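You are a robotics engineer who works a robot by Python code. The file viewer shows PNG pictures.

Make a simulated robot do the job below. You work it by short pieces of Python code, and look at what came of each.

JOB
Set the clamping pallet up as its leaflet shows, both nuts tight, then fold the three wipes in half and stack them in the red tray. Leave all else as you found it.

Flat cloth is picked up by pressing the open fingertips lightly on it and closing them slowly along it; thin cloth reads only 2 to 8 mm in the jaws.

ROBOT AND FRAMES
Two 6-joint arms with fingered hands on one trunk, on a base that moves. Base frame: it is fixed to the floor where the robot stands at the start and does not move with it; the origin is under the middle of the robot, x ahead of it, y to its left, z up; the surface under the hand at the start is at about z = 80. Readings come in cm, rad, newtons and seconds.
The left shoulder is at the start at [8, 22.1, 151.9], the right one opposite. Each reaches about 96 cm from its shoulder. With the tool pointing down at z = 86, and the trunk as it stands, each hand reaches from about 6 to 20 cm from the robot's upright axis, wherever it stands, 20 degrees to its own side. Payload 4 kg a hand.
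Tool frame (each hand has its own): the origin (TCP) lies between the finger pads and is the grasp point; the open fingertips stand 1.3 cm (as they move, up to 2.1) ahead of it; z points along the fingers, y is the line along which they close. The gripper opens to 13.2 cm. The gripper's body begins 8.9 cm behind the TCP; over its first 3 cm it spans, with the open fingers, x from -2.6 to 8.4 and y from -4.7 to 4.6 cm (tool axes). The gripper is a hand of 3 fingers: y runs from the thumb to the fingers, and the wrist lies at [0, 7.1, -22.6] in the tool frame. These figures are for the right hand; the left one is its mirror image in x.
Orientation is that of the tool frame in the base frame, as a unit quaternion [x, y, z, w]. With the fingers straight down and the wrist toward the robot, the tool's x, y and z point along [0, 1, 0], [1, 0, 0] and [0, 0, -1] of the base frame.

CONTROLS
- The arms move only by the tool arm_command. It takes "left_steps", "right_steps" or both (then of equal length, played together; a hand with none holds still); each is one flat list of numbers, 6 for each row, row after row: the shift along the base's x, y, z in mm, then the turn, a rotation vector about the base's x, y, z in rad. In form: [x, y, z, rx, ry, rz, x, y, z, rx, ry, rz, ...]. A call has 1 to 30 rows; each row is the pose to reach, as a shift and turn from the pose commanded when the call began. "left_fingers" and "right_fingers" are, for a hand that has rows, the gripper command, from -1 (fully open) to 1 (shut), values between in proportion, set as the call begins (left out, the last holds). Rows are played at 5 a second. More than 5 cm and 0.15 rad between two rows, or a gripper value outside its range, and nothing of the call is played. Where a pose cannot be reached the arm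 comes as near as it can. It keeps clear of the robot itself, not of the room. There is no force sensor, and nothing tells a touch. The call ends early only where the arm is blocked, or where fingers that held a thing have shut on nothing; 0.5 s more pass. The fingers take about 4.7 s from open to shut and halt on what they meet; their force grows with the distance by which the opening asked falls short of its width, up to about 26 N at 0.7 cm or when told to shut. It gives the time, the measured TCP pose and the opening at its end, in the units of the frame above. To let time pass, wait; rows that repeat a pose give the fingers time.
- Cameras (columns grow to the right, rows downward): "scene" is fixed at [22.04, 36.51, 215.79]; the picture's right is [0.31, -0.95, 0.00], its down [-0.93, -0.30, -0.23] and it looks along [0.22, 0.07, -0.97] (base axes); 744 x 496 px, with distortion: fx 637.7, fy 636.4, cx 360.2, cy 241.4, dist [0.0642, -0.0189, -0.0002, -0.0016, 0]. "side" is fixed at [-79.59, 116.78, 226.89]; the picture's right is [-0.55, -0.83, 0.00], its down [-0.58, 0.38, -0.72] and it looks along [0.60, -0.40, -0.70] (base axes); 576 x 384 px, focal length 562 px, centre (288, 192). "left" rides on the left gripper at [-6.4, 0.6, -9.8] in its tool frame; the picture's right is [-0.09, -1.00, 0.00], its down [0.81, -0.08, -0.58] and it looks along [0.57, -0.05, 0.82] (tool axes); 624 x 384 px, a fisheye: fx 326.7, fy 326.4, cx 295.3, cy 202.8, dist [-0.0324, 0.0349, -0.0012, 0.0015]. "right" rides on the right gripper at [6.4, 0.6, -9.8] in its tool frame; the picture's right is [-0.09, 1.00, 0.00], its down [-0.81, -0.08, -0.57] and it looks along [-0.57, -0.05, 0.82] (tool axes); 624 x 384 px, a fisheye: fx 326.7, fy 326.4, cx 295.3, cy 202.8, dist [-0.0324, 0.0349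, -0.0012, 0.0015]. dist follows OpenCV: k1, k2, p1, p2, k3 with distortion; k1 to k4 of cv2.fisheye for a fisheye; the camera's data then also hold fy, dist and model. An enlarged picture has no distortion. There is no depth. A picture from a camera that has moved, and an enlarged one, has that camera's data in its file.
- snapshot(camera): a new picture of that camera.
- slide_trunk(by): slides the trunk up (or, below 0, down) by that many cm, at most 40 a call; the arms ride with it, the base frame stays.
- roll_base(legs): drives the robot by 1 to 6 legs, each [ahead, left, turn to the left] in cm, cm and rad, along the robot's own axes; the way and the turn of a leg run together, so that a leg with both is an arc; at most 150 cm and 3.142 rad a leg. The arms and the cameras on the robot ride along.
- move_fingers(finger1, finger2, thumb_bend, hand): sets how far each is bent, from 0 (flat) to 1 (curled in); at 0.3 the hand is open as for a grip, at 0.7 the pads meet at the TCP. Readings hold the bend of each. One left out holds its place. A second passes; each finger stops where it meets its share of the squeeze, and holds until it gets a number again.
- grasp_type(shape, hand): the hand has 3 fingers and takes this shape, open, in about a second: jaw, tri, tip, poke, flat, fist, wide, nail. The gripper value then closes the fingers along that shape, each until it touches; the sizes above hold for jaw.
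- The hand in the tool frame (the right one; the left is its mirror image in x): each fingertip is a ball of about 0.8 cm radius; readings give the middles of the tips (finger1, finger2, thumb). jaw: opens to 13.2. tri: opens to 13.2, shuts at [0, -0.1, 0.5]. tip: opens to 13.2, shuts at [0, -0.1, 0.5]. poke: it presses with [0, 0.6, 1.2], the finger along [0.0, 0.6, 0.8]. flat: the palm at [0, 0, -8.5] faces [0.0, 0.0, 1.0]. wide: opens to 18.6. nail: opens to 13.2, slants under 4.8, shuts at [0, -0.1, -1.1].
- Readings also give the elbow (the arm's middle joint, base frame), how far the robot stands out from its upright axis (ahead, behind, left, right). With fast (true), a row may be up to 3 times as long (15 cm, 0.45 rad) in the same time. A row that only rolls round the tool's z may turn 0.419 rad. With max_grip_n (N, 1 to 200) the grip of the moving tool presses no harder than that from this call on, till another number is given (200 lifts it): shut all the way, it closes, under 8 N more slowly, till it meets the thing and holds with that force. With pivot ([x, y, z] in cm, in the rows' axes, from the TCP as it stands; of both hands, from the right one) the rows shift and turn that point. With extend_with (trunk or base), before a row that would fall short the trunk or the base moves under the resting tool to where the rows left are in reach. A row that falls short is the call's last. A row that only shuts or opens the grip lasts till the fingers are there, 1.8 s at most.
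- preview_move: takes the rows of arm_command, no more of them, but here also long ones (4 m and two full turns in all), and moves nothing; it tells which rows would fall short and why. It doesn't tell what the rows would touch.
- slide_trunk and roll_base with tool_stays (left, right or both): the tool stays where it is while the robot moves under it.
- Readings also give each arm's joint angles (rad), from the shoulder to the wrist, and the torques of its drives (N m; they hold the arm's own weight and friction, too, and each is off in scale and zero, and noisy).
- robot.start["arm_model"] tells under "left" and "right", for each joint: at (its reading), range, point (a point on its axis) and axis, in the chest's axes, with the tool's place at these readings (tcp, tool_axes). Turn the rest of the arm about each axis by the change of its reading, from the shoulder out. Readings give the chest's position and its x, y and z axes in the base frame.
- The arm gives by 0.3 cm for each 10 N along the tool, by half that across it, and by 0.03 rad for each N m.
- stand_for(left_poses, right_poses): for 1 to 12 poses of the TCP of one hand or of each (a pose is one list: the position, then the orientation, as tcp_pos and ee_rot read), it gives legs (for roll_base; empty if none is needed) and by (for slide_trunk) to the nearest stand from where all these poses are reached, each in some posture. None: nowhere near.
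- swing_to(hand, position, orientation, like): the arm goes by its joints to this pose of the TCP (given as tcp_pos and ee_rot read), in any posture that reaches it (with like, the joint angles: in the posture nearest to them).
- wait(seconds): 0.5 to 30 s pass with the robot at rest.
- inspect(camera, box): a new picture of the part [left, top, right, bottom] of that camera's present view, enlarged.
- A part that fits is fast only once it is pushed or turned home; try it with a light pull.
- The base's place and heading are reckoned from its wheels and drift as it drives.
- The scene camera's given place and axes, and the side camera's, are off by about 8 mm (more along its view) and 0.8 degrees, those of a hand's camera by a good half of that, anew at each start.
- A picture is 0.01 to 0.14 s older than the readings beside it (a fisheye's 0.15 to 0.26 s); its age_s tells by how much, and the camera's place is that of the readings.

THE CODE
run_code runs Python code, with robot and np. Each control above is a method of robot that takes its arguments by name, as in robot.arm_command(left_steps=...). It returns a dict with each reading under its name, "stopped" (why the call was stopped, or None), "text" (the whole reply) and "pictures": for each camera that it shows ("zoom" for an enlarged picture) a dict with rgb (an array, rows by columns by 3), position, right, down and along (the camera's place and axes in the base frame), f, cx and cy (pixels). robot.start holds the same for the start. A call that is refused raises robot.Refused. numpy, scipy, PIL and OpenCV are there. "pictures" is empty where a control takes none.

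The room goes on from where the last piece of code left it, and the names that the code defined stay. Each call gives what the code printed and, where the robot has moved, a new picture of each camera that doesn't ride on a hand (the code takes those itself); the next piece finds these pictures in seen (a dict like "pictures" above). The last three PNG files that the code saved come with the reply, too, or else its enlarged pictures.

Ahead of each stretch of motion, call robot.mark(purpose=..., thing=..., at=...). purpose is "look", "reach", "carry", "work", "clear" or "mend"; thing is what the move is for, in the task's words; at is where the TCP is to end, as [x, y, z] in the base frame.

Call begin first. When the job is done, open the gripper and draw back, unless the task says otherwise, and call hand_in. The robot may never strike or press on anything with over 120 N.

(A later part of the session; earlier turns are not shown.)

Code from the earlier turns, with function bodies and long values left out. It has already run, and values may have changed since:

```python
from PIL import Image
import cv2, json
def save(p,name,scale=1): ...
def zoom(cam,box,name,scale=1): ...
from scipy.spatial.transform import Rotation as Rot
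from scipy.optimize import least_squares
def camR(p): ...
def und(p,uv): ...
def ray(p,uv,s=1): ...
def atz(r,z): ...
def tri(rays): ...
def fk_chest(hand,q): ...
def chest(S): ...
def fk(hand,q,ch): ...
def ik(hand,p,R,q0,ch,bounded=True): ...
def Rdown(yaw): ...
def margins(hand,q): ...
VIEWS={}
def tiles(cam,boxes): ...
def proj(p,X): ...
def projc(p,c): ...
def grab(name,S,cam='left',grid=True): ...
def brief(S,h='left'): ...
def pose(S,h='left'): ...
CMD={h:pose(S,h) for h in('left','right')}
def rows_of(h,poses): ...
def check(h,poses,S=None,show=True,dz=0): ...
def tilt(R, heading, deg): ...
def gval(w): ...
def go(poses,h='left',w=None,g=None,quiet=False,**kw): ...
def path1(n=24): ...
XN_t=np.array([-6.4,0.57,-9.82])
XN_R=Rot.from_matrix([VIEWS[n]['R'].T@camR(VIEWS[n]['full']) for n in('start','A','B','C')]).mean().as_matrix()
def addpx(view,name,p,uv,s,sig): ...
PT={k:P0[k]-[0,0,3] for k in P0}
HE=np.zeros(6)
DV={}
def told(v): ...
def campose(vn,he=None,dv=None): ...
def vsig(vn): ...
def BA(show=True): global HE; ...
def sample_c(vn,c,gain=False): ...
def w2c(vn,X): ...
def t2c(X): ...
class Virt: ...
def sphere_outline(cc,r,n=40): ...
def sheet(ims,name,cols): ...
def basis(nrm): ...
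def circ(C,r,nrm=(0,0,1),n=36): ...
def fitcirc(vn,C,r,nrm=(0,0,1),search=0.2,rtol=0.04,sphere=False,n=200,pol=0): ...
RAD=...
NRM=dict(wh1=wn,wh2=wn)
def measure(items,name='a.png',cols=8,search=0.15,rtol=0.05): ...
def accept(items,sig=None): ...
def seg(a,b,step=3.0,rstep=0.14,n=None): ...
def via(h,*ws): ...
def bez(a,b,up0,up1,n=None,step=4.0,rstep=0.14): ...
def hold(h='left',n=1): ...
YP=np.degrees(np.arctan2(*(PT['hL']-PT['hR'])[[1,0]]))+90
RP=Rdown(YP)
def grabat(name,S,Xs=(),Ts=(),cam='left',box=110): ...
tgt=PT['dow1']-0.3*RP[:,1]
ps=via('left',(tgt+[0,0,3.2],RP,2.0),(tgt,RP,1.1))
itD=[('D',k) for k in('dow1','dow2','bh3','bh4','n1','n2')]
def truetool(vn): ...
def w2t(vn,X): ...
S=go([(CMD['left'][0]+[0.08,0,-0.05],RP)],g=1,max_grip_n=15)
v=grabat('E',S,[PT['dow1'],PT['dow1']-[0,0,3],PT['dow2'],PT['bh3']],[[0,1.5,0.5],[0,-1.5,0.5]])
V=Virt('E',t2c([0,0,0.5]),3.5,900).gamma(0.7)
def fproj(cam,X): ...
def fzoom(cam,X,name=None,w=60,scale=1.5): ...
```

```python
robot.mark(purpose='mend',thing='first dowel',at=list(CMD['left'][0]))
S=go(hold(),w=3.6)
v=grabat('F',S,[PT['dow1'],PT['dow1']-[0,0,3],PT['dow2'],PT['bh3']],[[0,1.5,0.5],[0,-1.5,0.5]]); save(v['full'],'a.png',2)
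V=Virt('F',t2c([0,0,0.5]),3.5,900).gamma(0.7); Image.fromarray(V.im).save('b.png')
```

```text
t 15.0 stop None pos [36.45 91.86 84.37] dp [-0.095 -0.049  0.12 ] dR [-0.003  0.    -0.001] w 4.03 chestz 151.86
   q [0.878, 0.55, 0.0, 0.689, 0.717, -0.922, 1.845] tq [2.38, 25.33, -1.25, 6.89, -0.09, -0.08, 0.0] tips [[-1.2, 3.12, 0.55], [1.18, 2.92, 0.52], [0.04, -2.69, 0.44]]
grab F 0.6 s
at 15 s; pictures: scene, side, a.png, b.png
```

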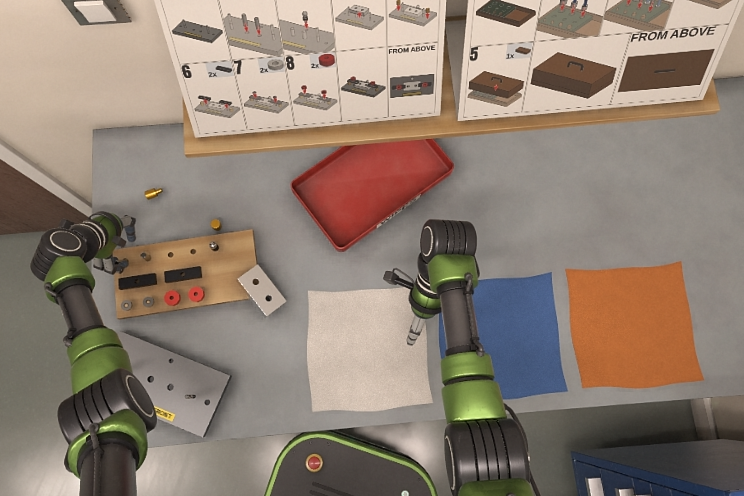

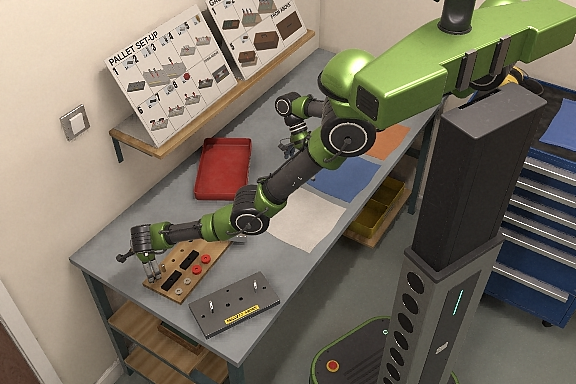

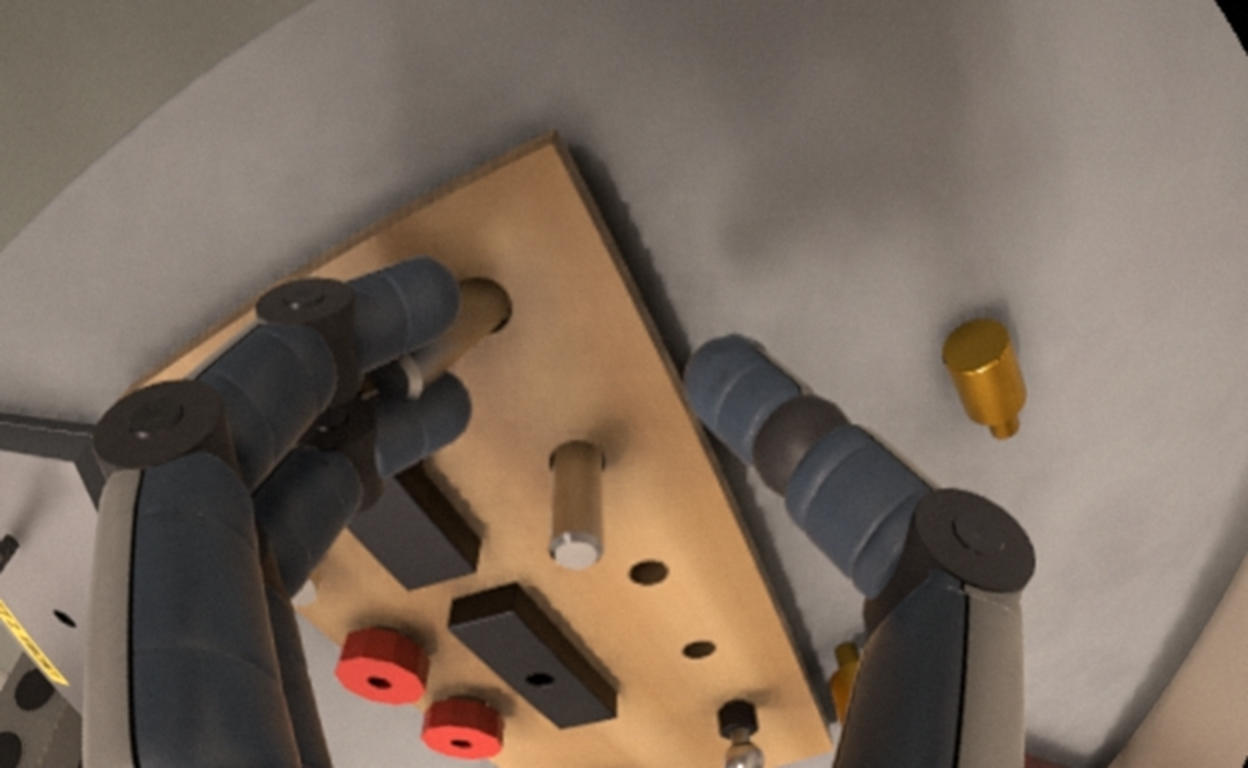

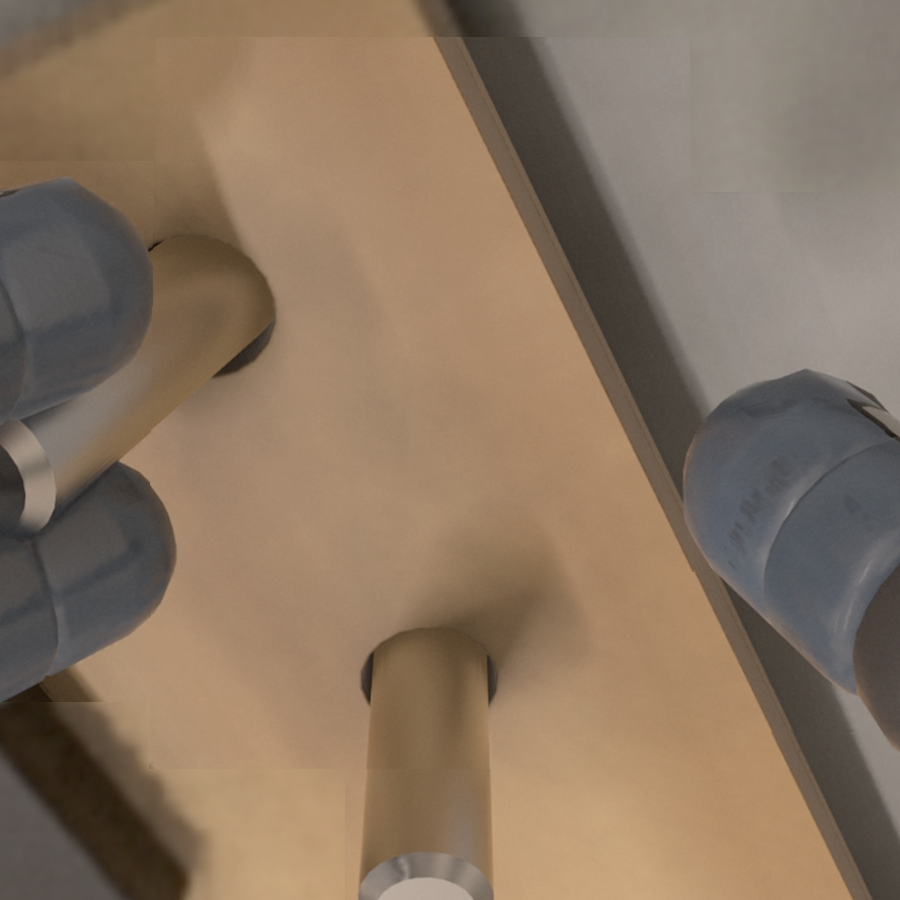

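```python
v=grab('F',S)
def fixgrab(name,cam,Xs,w=None):
    w=w or (120 if cam=='scene' else 96); h=w*2//3; bx=[]
    for u in fproj(cam,Xs):
        if any(b[0]+10<u[0]<b[2]-10 and b[1]+10<u[1]<b[3]-10 for b in bx): continue
        bx.append([u[0]-w/2,u[1]-h/2,u[0]+w/2,u[1]+h/2])
    VIEWS[name]=dict(full=robot.snapshot(camera=cam)['pictures'][cam],tiles=tiles(cam,bx),cam=cam); DV[name]=DV[cam].copy()
    return VIEWS[name]
fixgrab('sc1','scene',[[36,84,82],[30,86,82],[40,72,82],[36,61,83],[49,90,81],[47,77,82]]); fixgrab('sd1','side',[[33,86,82],[36,72,82],[36,61,83],[49,90,81]])
Image.fromarray(Virt('sc1',w2c('sc1',[38,82,82]),17,1100).im).save('a.png')
Image.fromarray(Virt('sd1',w2c('sd1',[36,86,82]),14,1100).im).save('b.png')
V=Virt('F',t2c([0,2.4,1.2]),2.6,900).gamma(0.7); Image.fromarray(V.im).save('c.png')
```

```text
grab F 14.9 s
at 17 s; pictures: a.png, b.png, c.png
```

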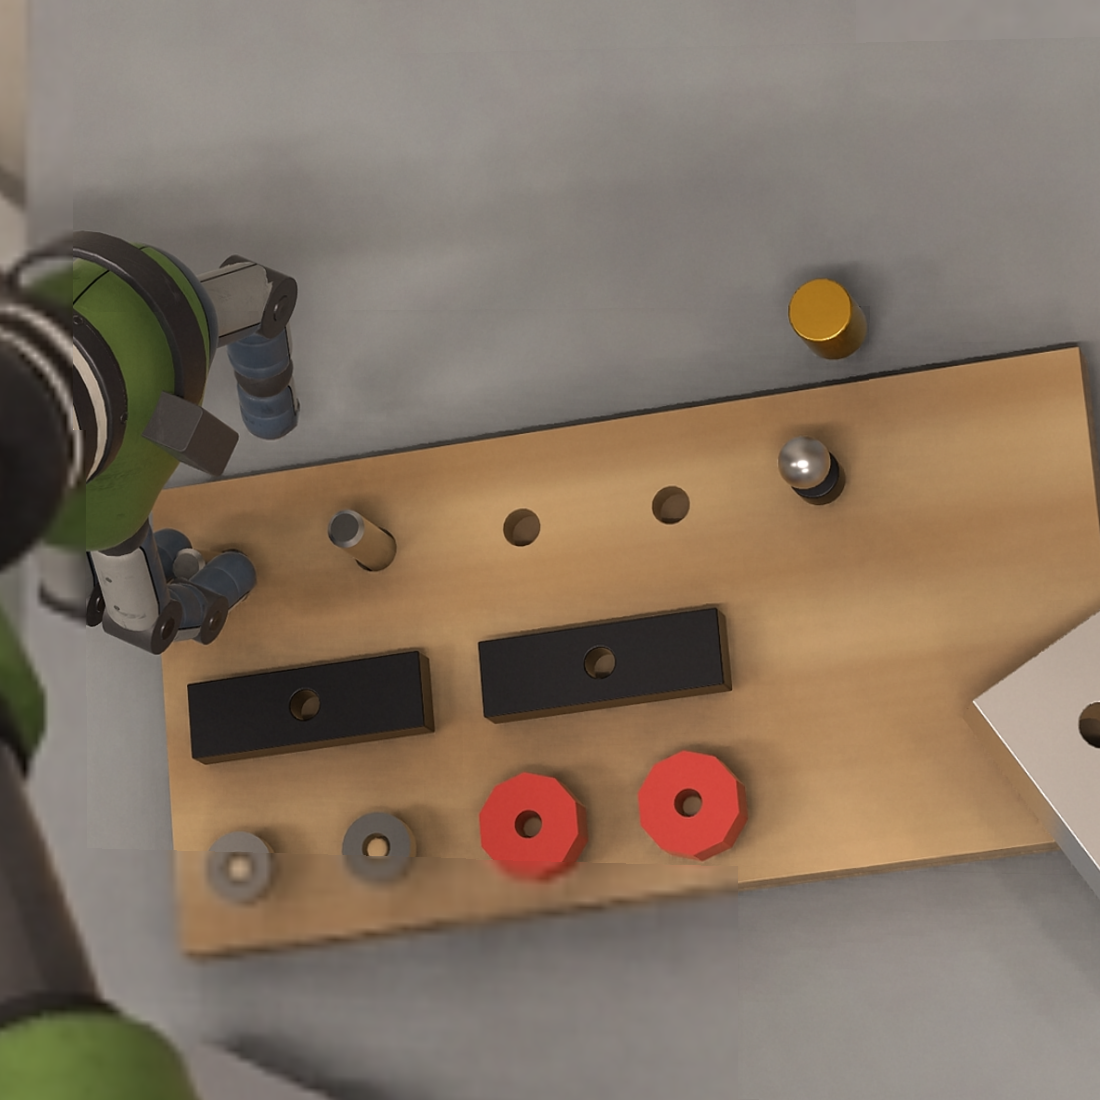

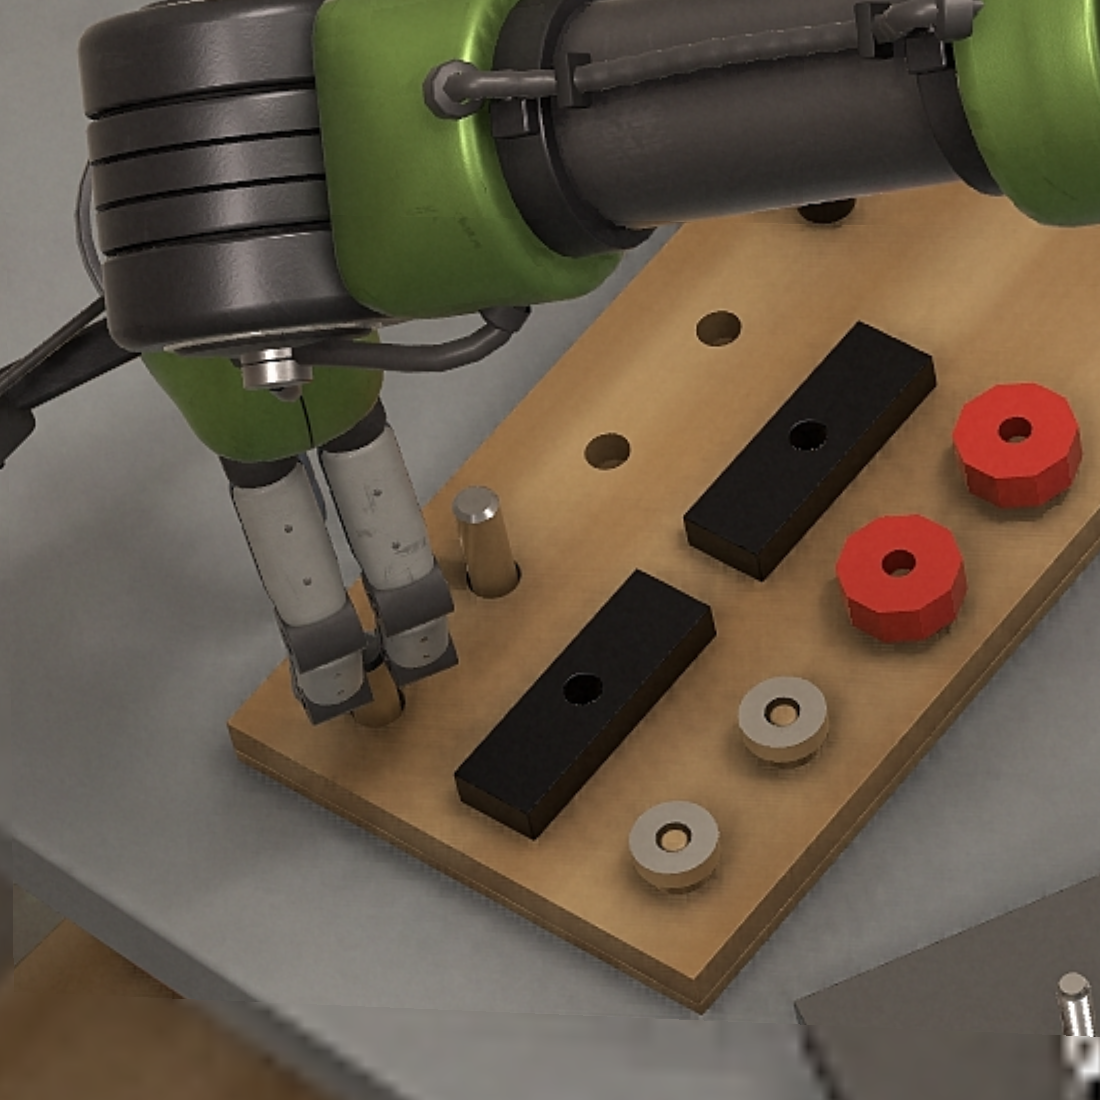

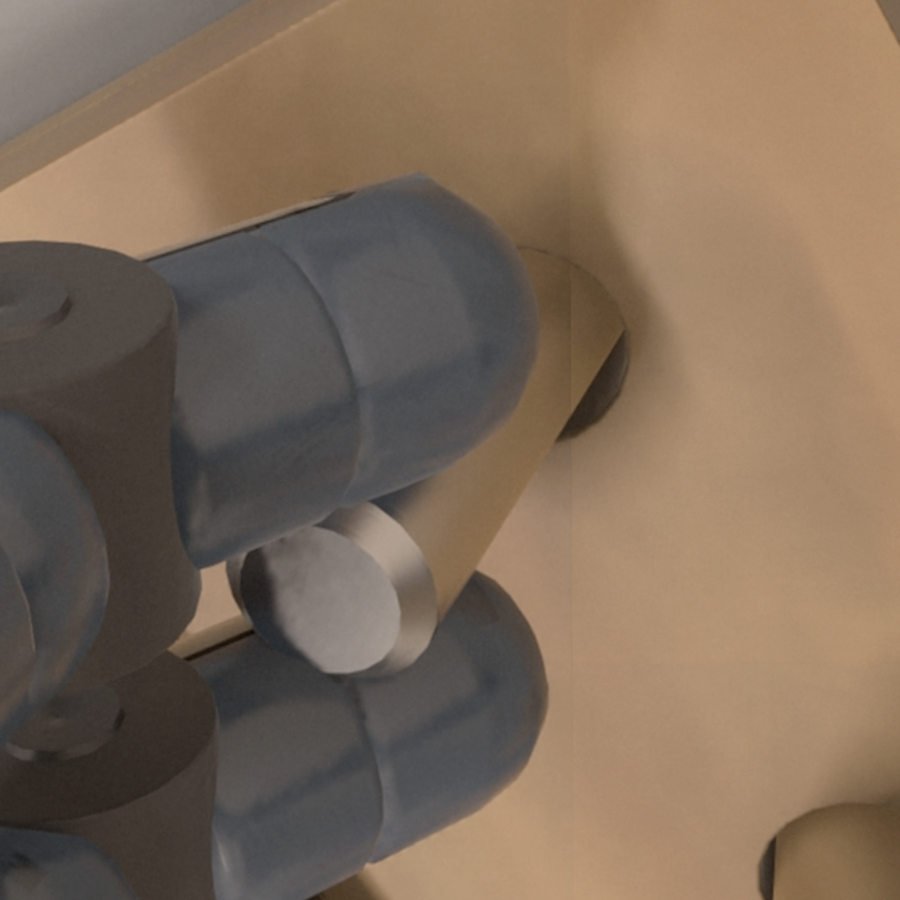

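```python
save(robot.snapshot(camera='scene')['pictures']['scene'],'a.png',1.7); save(robot.snapshot(camera='side')['pictures']['side'],'b.png',2); save(robot.snapshot(camera='left')['pictures']['left'],'c.png',2)
```

```text
at 17 s; pictures: a.png, b.png, c.png
```

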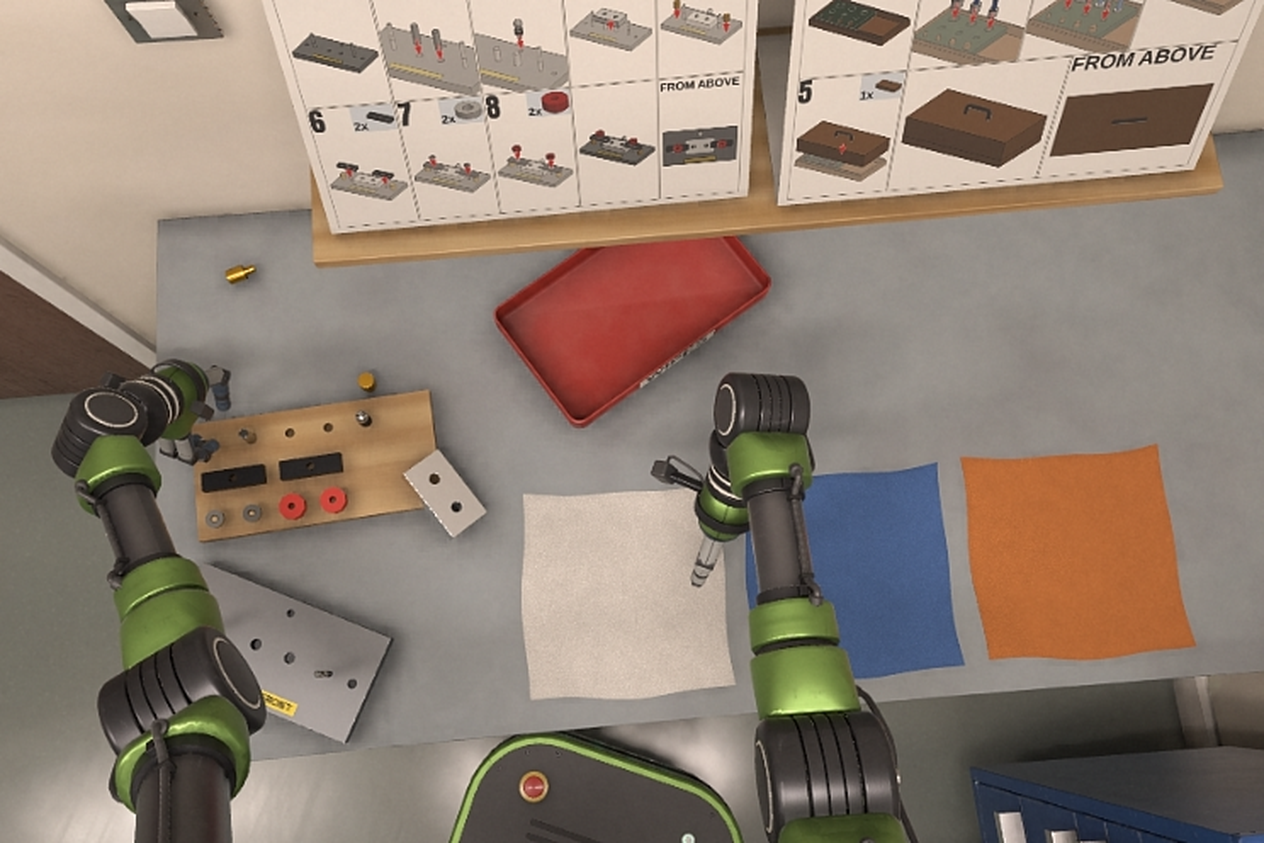

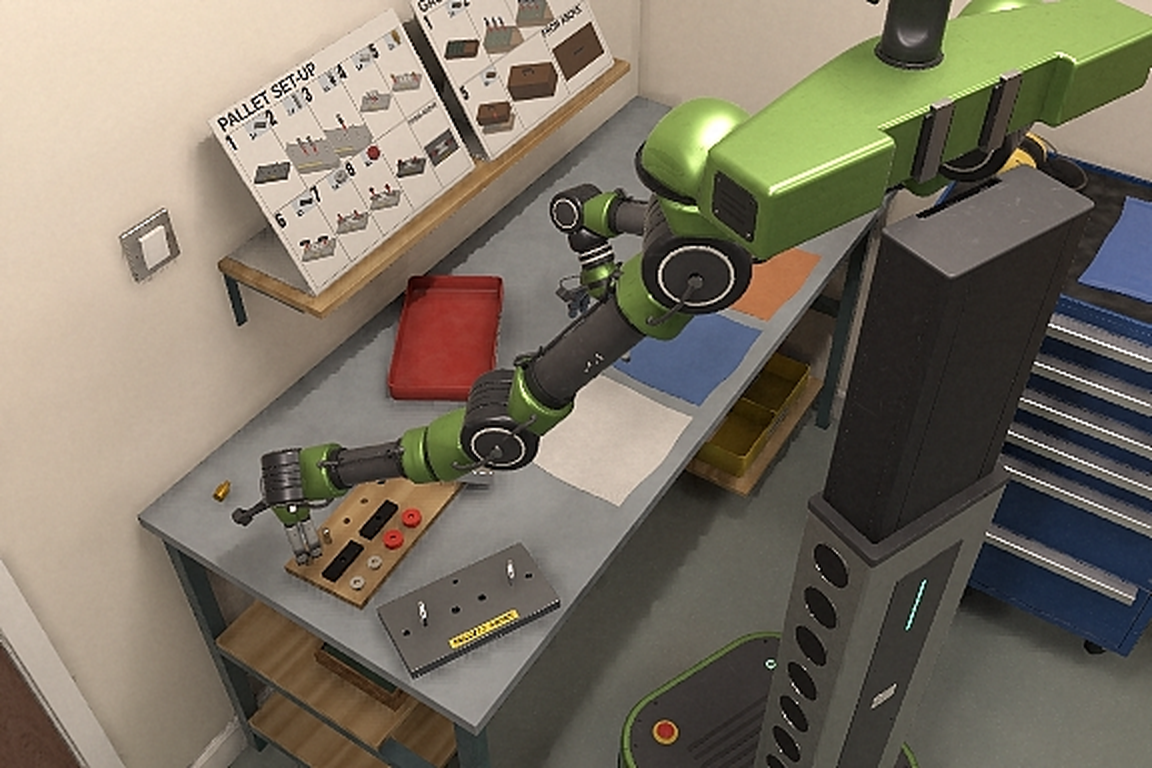

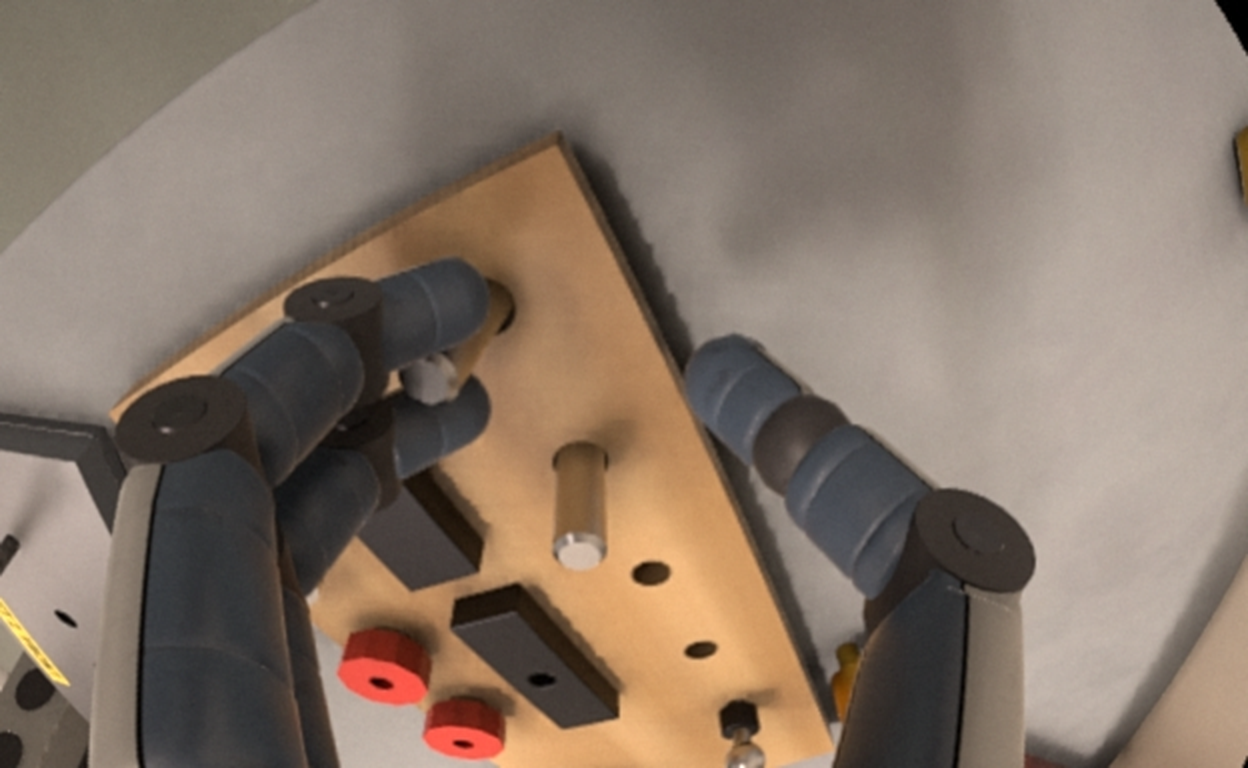

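```python
BOARD=['dow1','dow2','bh3','bh4','ball','st1','st2','w1','w2','n1','n2','bcA','bcB']
CUR={k:PT[k].copy() for k in PT}
def virt_pick(V,uv,z):
    p,R=campose(V.vn); return atz((p,R@V.dirc(uv)),z)
V1=Virt('sc1',w2c('sc1',[38,82,82]),17,110)
for k,uv in dict(dow2=(345,527),bh3=(521,526),bh4=(670,504),ball=(803,461),st1=(304,705),st2=(599,662),w2=(377,847),n1=(528,823),n2=(687,802)).items():
    CUR[k]=virt_pick(V1,np.array(uv)/10,PT[k][2])
def locate(vn,names,name='a.png',search=0.2,update=True,cols=7):
    ims=[];out={}
    for k in names:
        C,r,im=fitcirc(vn,CUR[k],RAD[k],NRM.get(k,(0,0,1)),search=search,rtol=0.04,sphere=k.startswith('ball'))
        if k.startswith('ball'):
            p,_=campose(vn); C=atz((p,C-p),CUR[k][2])
        cv2.putText(im,f'{vn} {k} {r:.3f}',(2,14),cv2.FONT_HERSHEY_SIMPLEX,0.5,(0,255,255),1,cv2.LINE_AA); ims.append(im)
        print(vn,k,C,'r %.3f'%r,'moved',C-CUR[k]); out[k]=C
        if update: CUR[k]=C
    if name: sheet(ims,name,min(cols,len(ims)))
    return out
RAD.update(dow1=.453,dow2=.453,bh3=.6,bh4=.6,n1=.43,n2=.43,w1=1.105,w2=1.105,st1=.5,st2=.5,hL=.56,hR=.56,dL=.66,dR=.66,hB=.46,wh1=.69,wh2=.69,br1=.97,br2=.97,ball=.793)
o=locate('sc1',['dow2','bh3','bh4','ball','st1','st2','w2','n1','n2','br2'])
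def rigid2(A,B):
    A=np.array(A)[:,:2];B=np.array(B)[:,:2]; a=A-A.mean(0); b=B-B.mean(0)
    th=np.arctan2((a[:,0]*b[:,1]-a[:,1]*b[:,0]).sum(),(a*b).sum()); R=Rot.from_rotvec([0,0,th]).as_matrix()
    return R,np.r_[B.mean(0),0]-R@np.r_[A.mean(0),0],np.degrees(th)
ks=['bh3','bh4','st1','st2','w2','n1','n2']; Rb,tb,th=rigid2([PT[k] for k in ks],[CUR[k] for k in ks]); print(th,[np.round(Rb@PT[k]+tb-CUR[k],2) for k in ks])
for k in('w1','dow1','bcA','bcB'): CUR[k]=Rb@PT[k]+tb
h1=CUR['bh3']+2*(CUR['bh3']-CUR['bh4']); print('hole',h1,w2t('F',h1))
locate('F',['dow2','bh3','bh4','n1','n2','st2'],'b.png',update=False)
V=Virt('F',t2c([0,2.4,1.2]),2.6,900).gamma(0.7)
def tool_ray(V,uv): return XN_t+HE[:3],Rot.from_rotvec(HE[3:]).as_matrix()@XN_R@V.dirc(uv)
for z in(-0.5,-0.4,-0.3): print(atz(tool_ray(V,(320,598)),z))
V.dots(w2c('F',circ(h1,0.7))); Image.fromarray(V.im).save('c.png')
```

```text
sc1 dow2 [36.267 87.544 84.786] r 0.443 moved [-0.016  0.029  0.   ]
sc1 bh3 [38.423 83.266 81.669] r 0.596 moved [-0.027 -0.021  0.   ]
sc1 bh4 [40.59  78.994 81.669] r 0.597 moved [-0.014 -0.016  0.   ]
sc1 ball [42.759 74.71  84.278] r 0.789 moved [-0.03  -0.038  0.   ]
sc1 st1 [30.827 87.38  82.873] r 0.498 moved [-0.006  0.012  0.   ]
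sc1 st2 [35.127 78.93  82.872] r 0.499 moved [-0.022  0.004  0.   ]
sc1 w2 [27.498 83.438 82.99 ] r 1.094 moved [-0.015  0.037  0.   ]
sc1 n1 [29.749 78.986 83.494] r 0.427 moved [-0.02  -0.003  0.   ]
sc1 n2 [32.005 74.536 83.493] r 0.426 moved [ 0.001 -0.023  0.   ]
sc1 br2 [47.453 76.151 83.648] r 0.951 moved [ 0.006 -0.017  0.   ]
3.8704912155229447 [array([-0.,  0.,  0.]), array([-0.,  0.,  0.]), array([0.02, 0.  , 0.  ]), array([0.01, 0.  , 0.  ]), array([-0.01, -0.01, -0.  ]), array([-0.01, -0.  ,  0.  ]), array([-0., -0.,  0.])]
hole [34.088 91.811 81.668] [0.146 2.22  2.688]
F dow2 [36.275 87.632 84.786] r 0.446 moved [0.008 0.088 0.   ]
F bh3 [38.418 83.344 81.669] r 0.595 moved [-0.005  0.077  0.   ]
F bh4 [40.571 79.083 81.669] r 0.592 moved [-0.019  0.089  0.   ]
F n1 [29.765 79.09  83.494] r 0.422 moved [0.016 0.104 0.   ]
F n2 [32.009 74.66  83.493] r 0.421 moved [0.004 0.124 0.   ]
F st2 [35.148 79.019 82.872] r 0.477 moved [0.021 0.089 0.   ]
[-0.061  2.805 -0.5  ]
[ 0.007  2.83  -0.4  ]
[ 0.074  2.854 -0.3  ]
at 17 s; pictures: a.png, b.png, c.png
```

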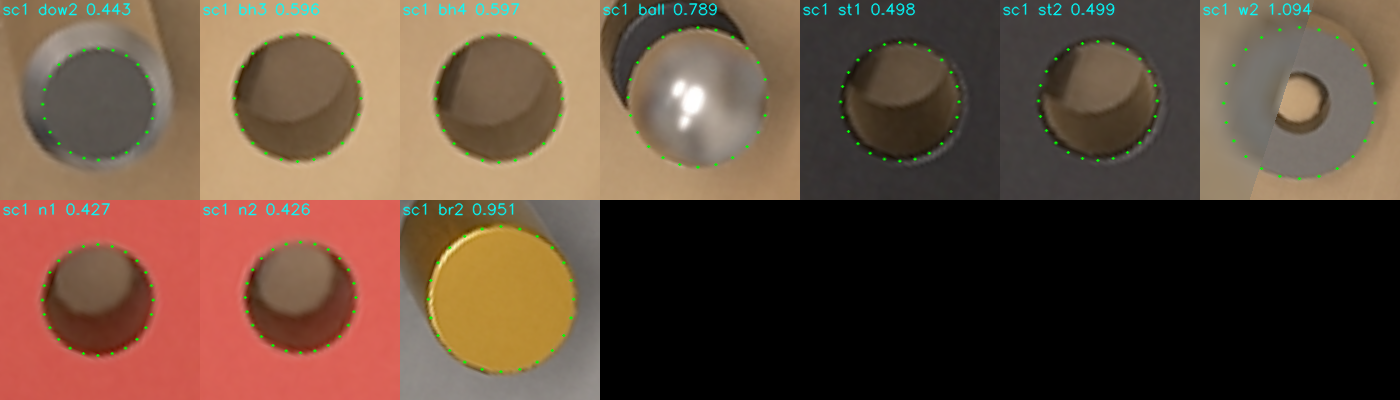

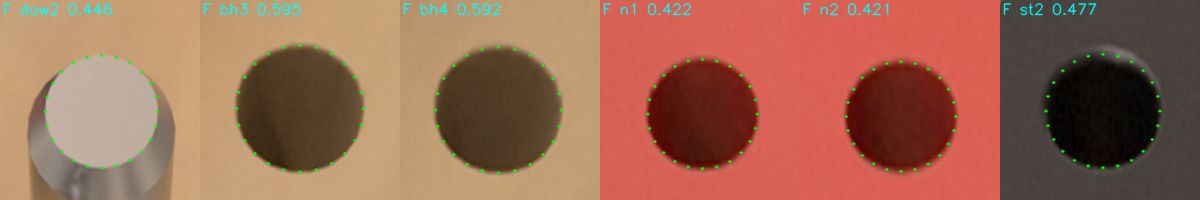

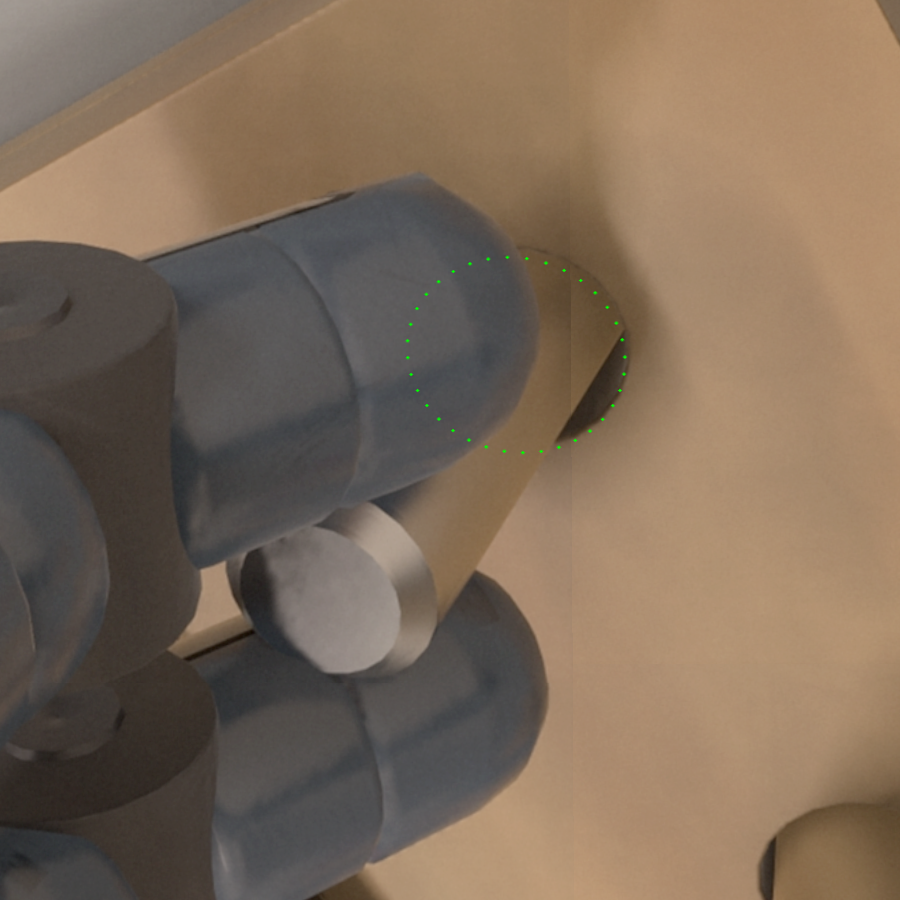

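```python
robot.mark(purpose='mend',thing='first dowel',at=list(CMD['left'][0]+[0.55,0,3]))
p=CMD['left'][0]; p1=p-0.55*RP[:,1]+0.05*RP[:,0]
S=go(via('left',(p1,RP,0.2),(p1+[0,0,1.6],RP,0.55),(p1+[0,0,3.2],RP,0.8)))
v=grabat('G',S,[CUR['dow2'],CUR['bh3'],CUR['n1']],[[0,2.6,0],[0,2.6,4]]); save(v['full'],'a.png',2)
V=Virt('G',t2c([0,2.4,1.8]),2.6,900).gamma(0.7); Image.fromarray(V.im).save('b.png')
fzoom('side',S['left_tcp_pos']+np.array([-2.6,0,-2]),'c.png',50,2)
```

```text
t 19.6 stop None pos [36.95 91.74 87.61] dp [-0.141 -0.084  0.16 ] dR [-0.003  0.    -0.001] w 3.63 chestz 151.86
   q [0.869, 0.503, 0.0, 0.873, 0.656, -1.019, 1.957] tq [1.42, 26.17, -1.34, 7.85, 0.18, 0.06, 0.02] tips [[-1.26, 2.59, 0.5], [1.18, 2.47, 0.43], [0.04, -2.69, 0.44]]
grab G 0.8 s
at 20 s; pictures: scene, side, a.png, b.png, c.png
```

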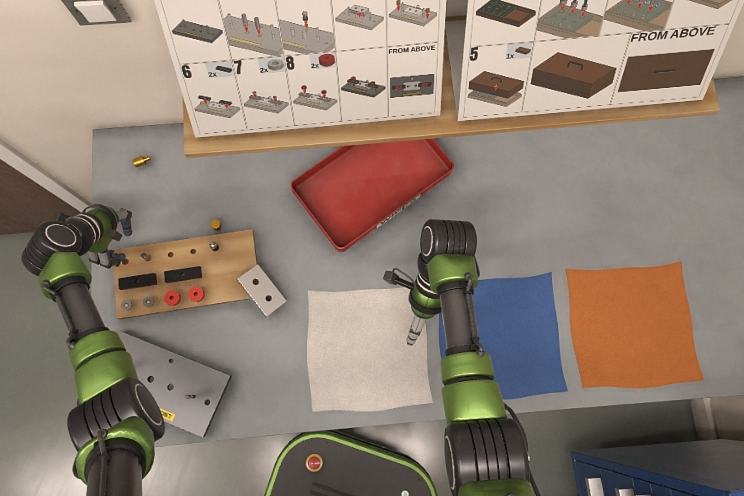

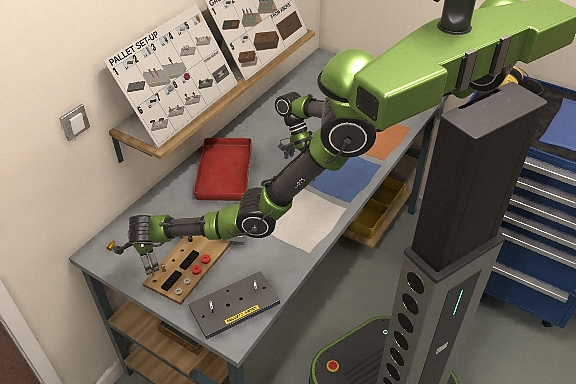

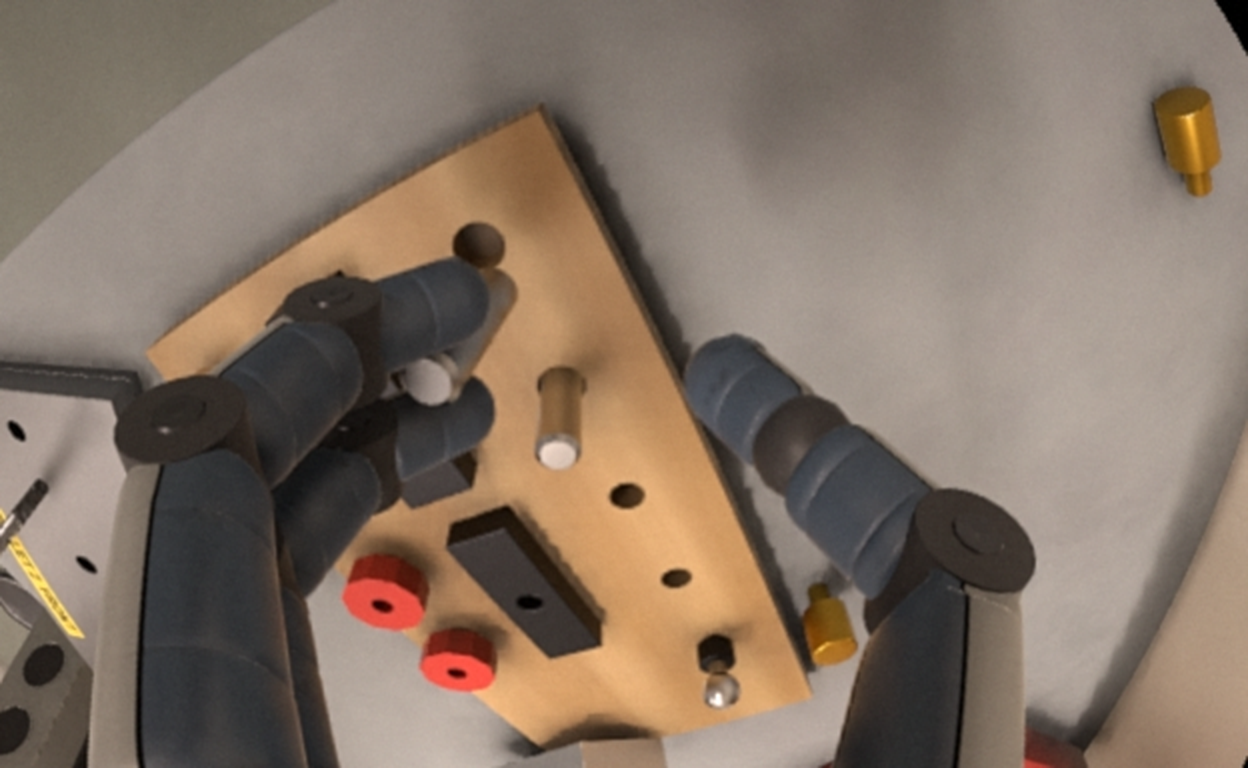

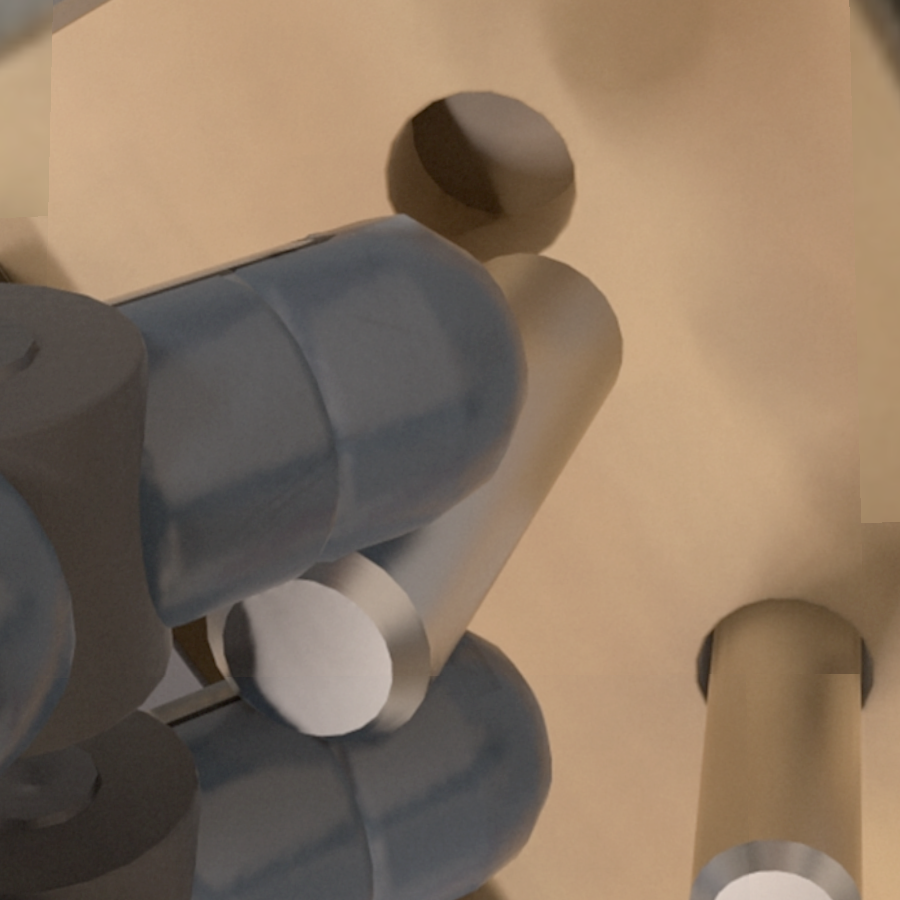

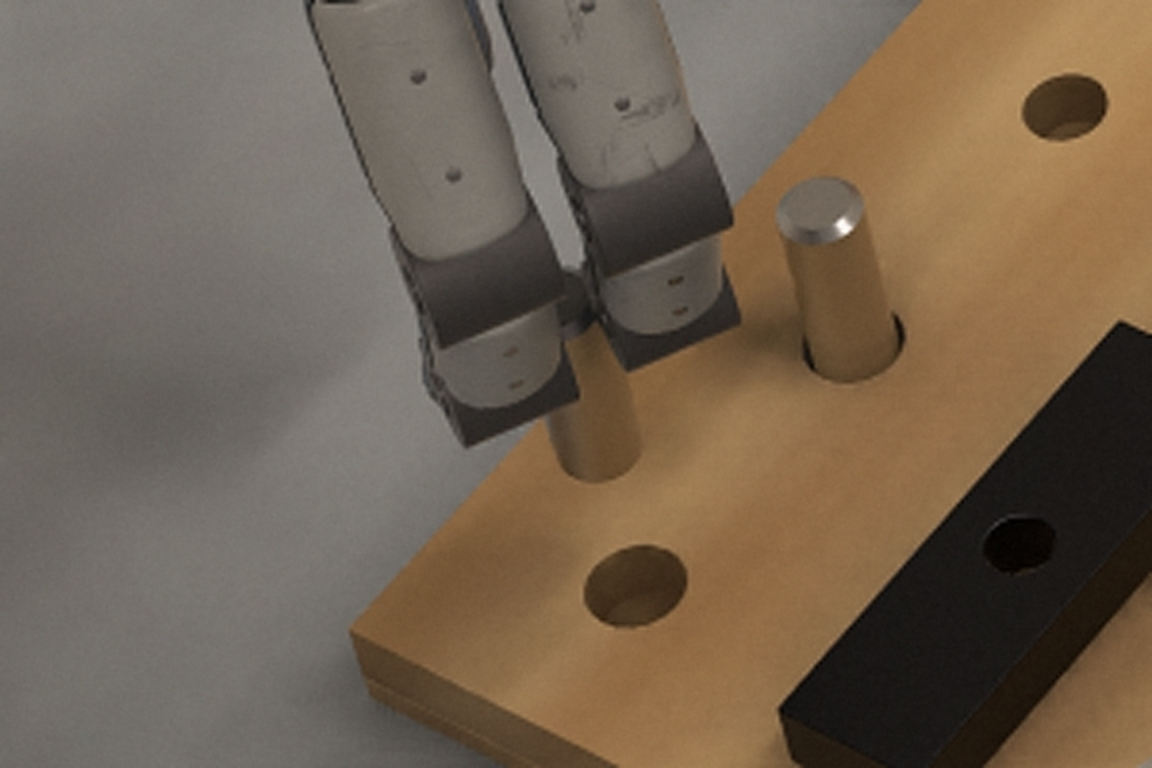

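```python
def cyl_pts(top,ax,segs,n=48):
    """rings (dist from top, radius)"""
    return np.vstack([circ(np.array(top)+d*np.array(ax),r,ax,n) for d,r in segs])
def d_circle(V,uv,C,r,ax):
    q=V.px(t2c(circ(C,r,ax,360))); return np.array([np.min(np.linalg.norm(q-u,axis=1)) for u in np.array(uv,float)])
def sd_circle(V,uv,C,r,ax):
    out=[]
    for u in uv:
        o,d=tool_ray(V,u); X=o+d*((C-o)@ax)/(d@ax); out.append(np.linalg.norm(X-C)-r)
    return np.array(out)
def sd_side(V,uv,C,r,ax):
    out=[]
    for u in uv:
        o,d=tool_ray(V,u); n=np.cross(d,ax); n/=np.linalg.norm(n); out.append(abs((C-o)@n)-r)
    return np.array(out)
V=Virt('G',t2c([0,2.4,1.8]),2.6,900).gamma(0.7)
topf=[(392,675),(378,625),(340,588),(300,579),(240,600),(223,640),(250,700),(320,736),(370,722)]
bot=[(490,263),(525,254),(560,260),(600,290),(622,340)]; sidep=[(615,385),(550,487),(470,622)]
def unp(x): ax=np.array([x[3],x[4],1.]); return x[:3],ax/np.linalg.norm(ax),x[5]
for tx in(-0.04,0,0.04):
    def f(x):
        C,ax,L=unp(x)
        return np.r_[sd_circle(V,topf,C,0.453,ax)/0.008,sd_circle(V,bot,C+ax*(L-0.15),0.6,ax)/0.008,sd_side(V,sidep,C,0.6,ax)/0.008,(x[2]+0.4)/0.05,(x[3]-tx)/0.003]
    s=least_squares(f,[0,2.83,-0.4,0,-0.15,4.5]); C,ax,L=unp(s.x); print(tx,s.cost,C,ax,L,'bottom',C+ax*L)
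    if tx==0: DW=(C,ax,L)
C,ax,L=DW
V.dots(t2c(cyl_pts(C,ax,[(0,.453),(L-.15,.6)]))); Image.fromarray(V.im).save('a.png')
locate('G',['dow2','bh3','n1'],None,search=0.4,update=False)
fixgrab('sd2','side',[[34,92,84]]); p,R=truetool('G')
V2=Virt('sd2',w2c('sd2',p+R@(C+ax*L)),3,800); V2.dots(w2c('sd2',p+cyl_pts(C,ax,[(0,.453),(L-.15,.6)])@R.T)); V2.dots(w2c('sd2',circ(h1,0.7)),(255,0,0)); Image.fromarray(V2.im).save('b.png')
```

```text
-0.04 50.735098129841255 [-0.022  2.766 -0.453] [-0.03  -0.193  0.981] 3.693080725466875 bottom [-0.134  2.055  3.169]
0 19.57615815205901 [ 0.016  2.78  -0.399] [ 0.005 -0.174  0.985] 3.971245181282404 bottom [0.035 2.087 3.512]
0.04 6.245111231786273 [ 0.042  2.789 -0.361] [ 0.041 -0.155  0.987] 4.300953835173556 bottom [0.216 2.123 3.884]
G dow2 [36.207 87.568 84.786] r 0.449 moved [-0.06   0.024  0.   ]
G bh3 [38.345 83.286 81.669] r 0.596 moved [-0.078  0.019  0.   ]
G n1 [29.674 79.007 83.494] r 0.424 moved [-0.075  0.021  0.   ]
at 20 s; pictures: a.png, b.png
```

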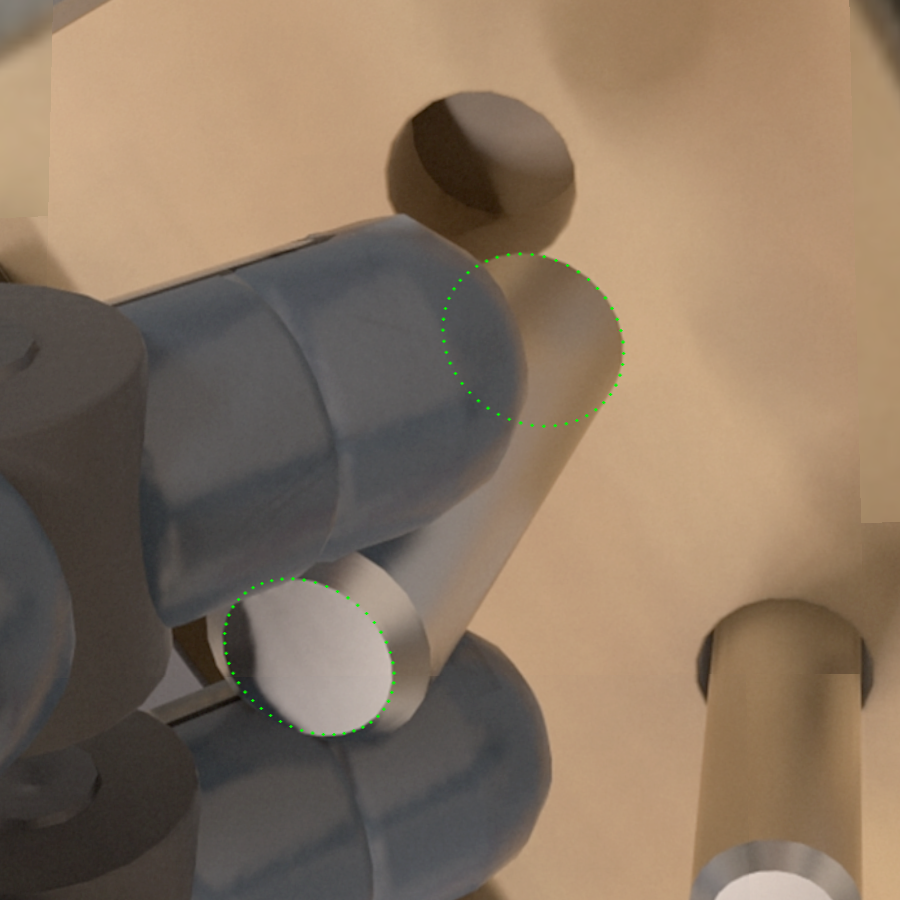

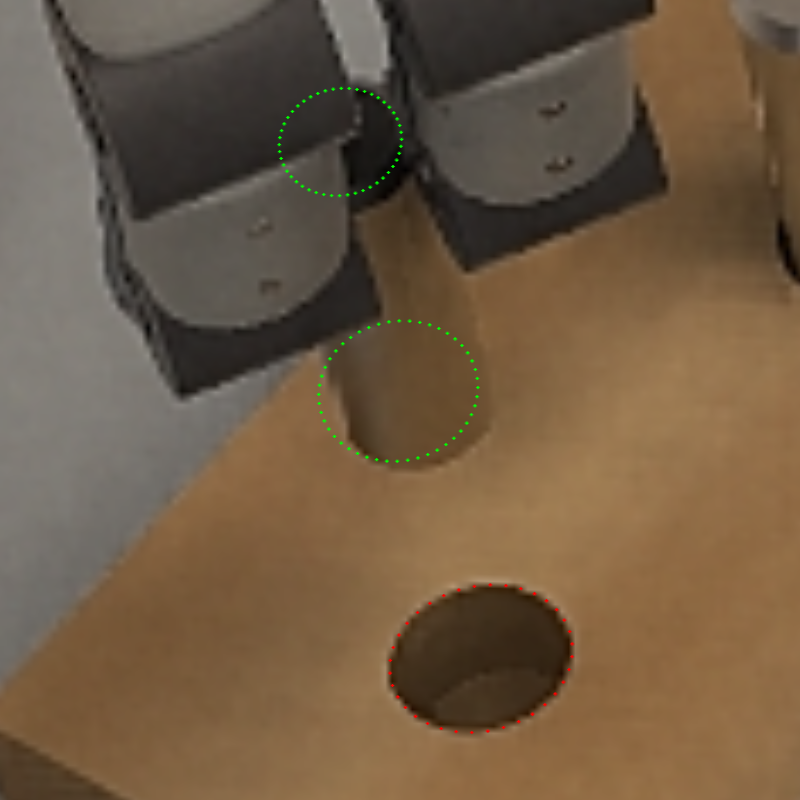

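```python
def align(a,b,frac=1):
    a=np.array(a)/np.linalg.norm(a); b=np.array(b)/np.linalg.norm(b); c=np.cross(a,b)
    return Rot.from_rotvec(c/(np.linalg.norm(c)+1e-12)*np.arctan2(np.linalg.norm(c),a@b)*frac).as_matrix()
axd=np.array([0.028,-0.162,0.986]); botd=np.array([0.16,2.11,3.76])
Rd=align(RP@axd,[0,0,-1],0.92)@RP
tgt=CUR['dR']+[0,0,0.8]-Rd@botd
ps=bez(CMD['left'],(tgt,Rd),4.5,6.0,step=3.0)
for p,R in ps: print(p+R@botd,end=' ')
print(robot.preview_move(left_steps=rows_of('left',ps))['text'])
robot.mark(purpose='carry',thing='first dowel',at=list(tgt-[0,0,2]))
S=go(ps)
v=grab('H',S); save(v['full'],'a.png',2)
fixgrab('sd3','side',[CUR['dR']]); fixgrab('sc3','scene',[CUR['dR']])
```

```text
[34.868 91.727 84.183] [34.533 91.457 84.719] [33.905 90.93  85.267] [32.946 90.113 85.796] [31.645 88.995 86.275] [30.025 87.595 86.678] [28.135 85.957 86.982] [26.051 84.147 87.166] [23.865 82.248 87.218] [21.679 80.348 87.132] [19.596 78.539 86.906] [17.707 76.901 86.548] [16.088 75.5   86.072] [14.789 74.382 85.5  ] [13.832 73.564 84.86 ] [13.206 73.037 84.186] [12.873 72.766 83.516] [12.768 72.694 82.893] every row is in reach
left fingertips at the last pose, as now bent (base frame): [[12.7, 73.9, 86.3], [12.7, 71.5, 86.4], [17.9, 72.4, 85.6]]
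t 24.5 stop None pos [15.29 72.56 86.41] dp [-0.124 -0.032  0.111] dR [ 0.    -0.002 -0.003] w 3.63 chestz 151.86
   q [0.908, -0.284, 0.0, 1.822, 0.464, -1.222, 2.066] tq [1.54, 6.64, -1.32, 7.76, 0.19, 0.16, -0.04] tips [[-1.26, 2.59, 0.5], [1.25, 2.6, 0.44], [0.04, -2.69, 0.44]]
grab H 13.8 s
at 25 s; pictures: scene, side, a.png
```

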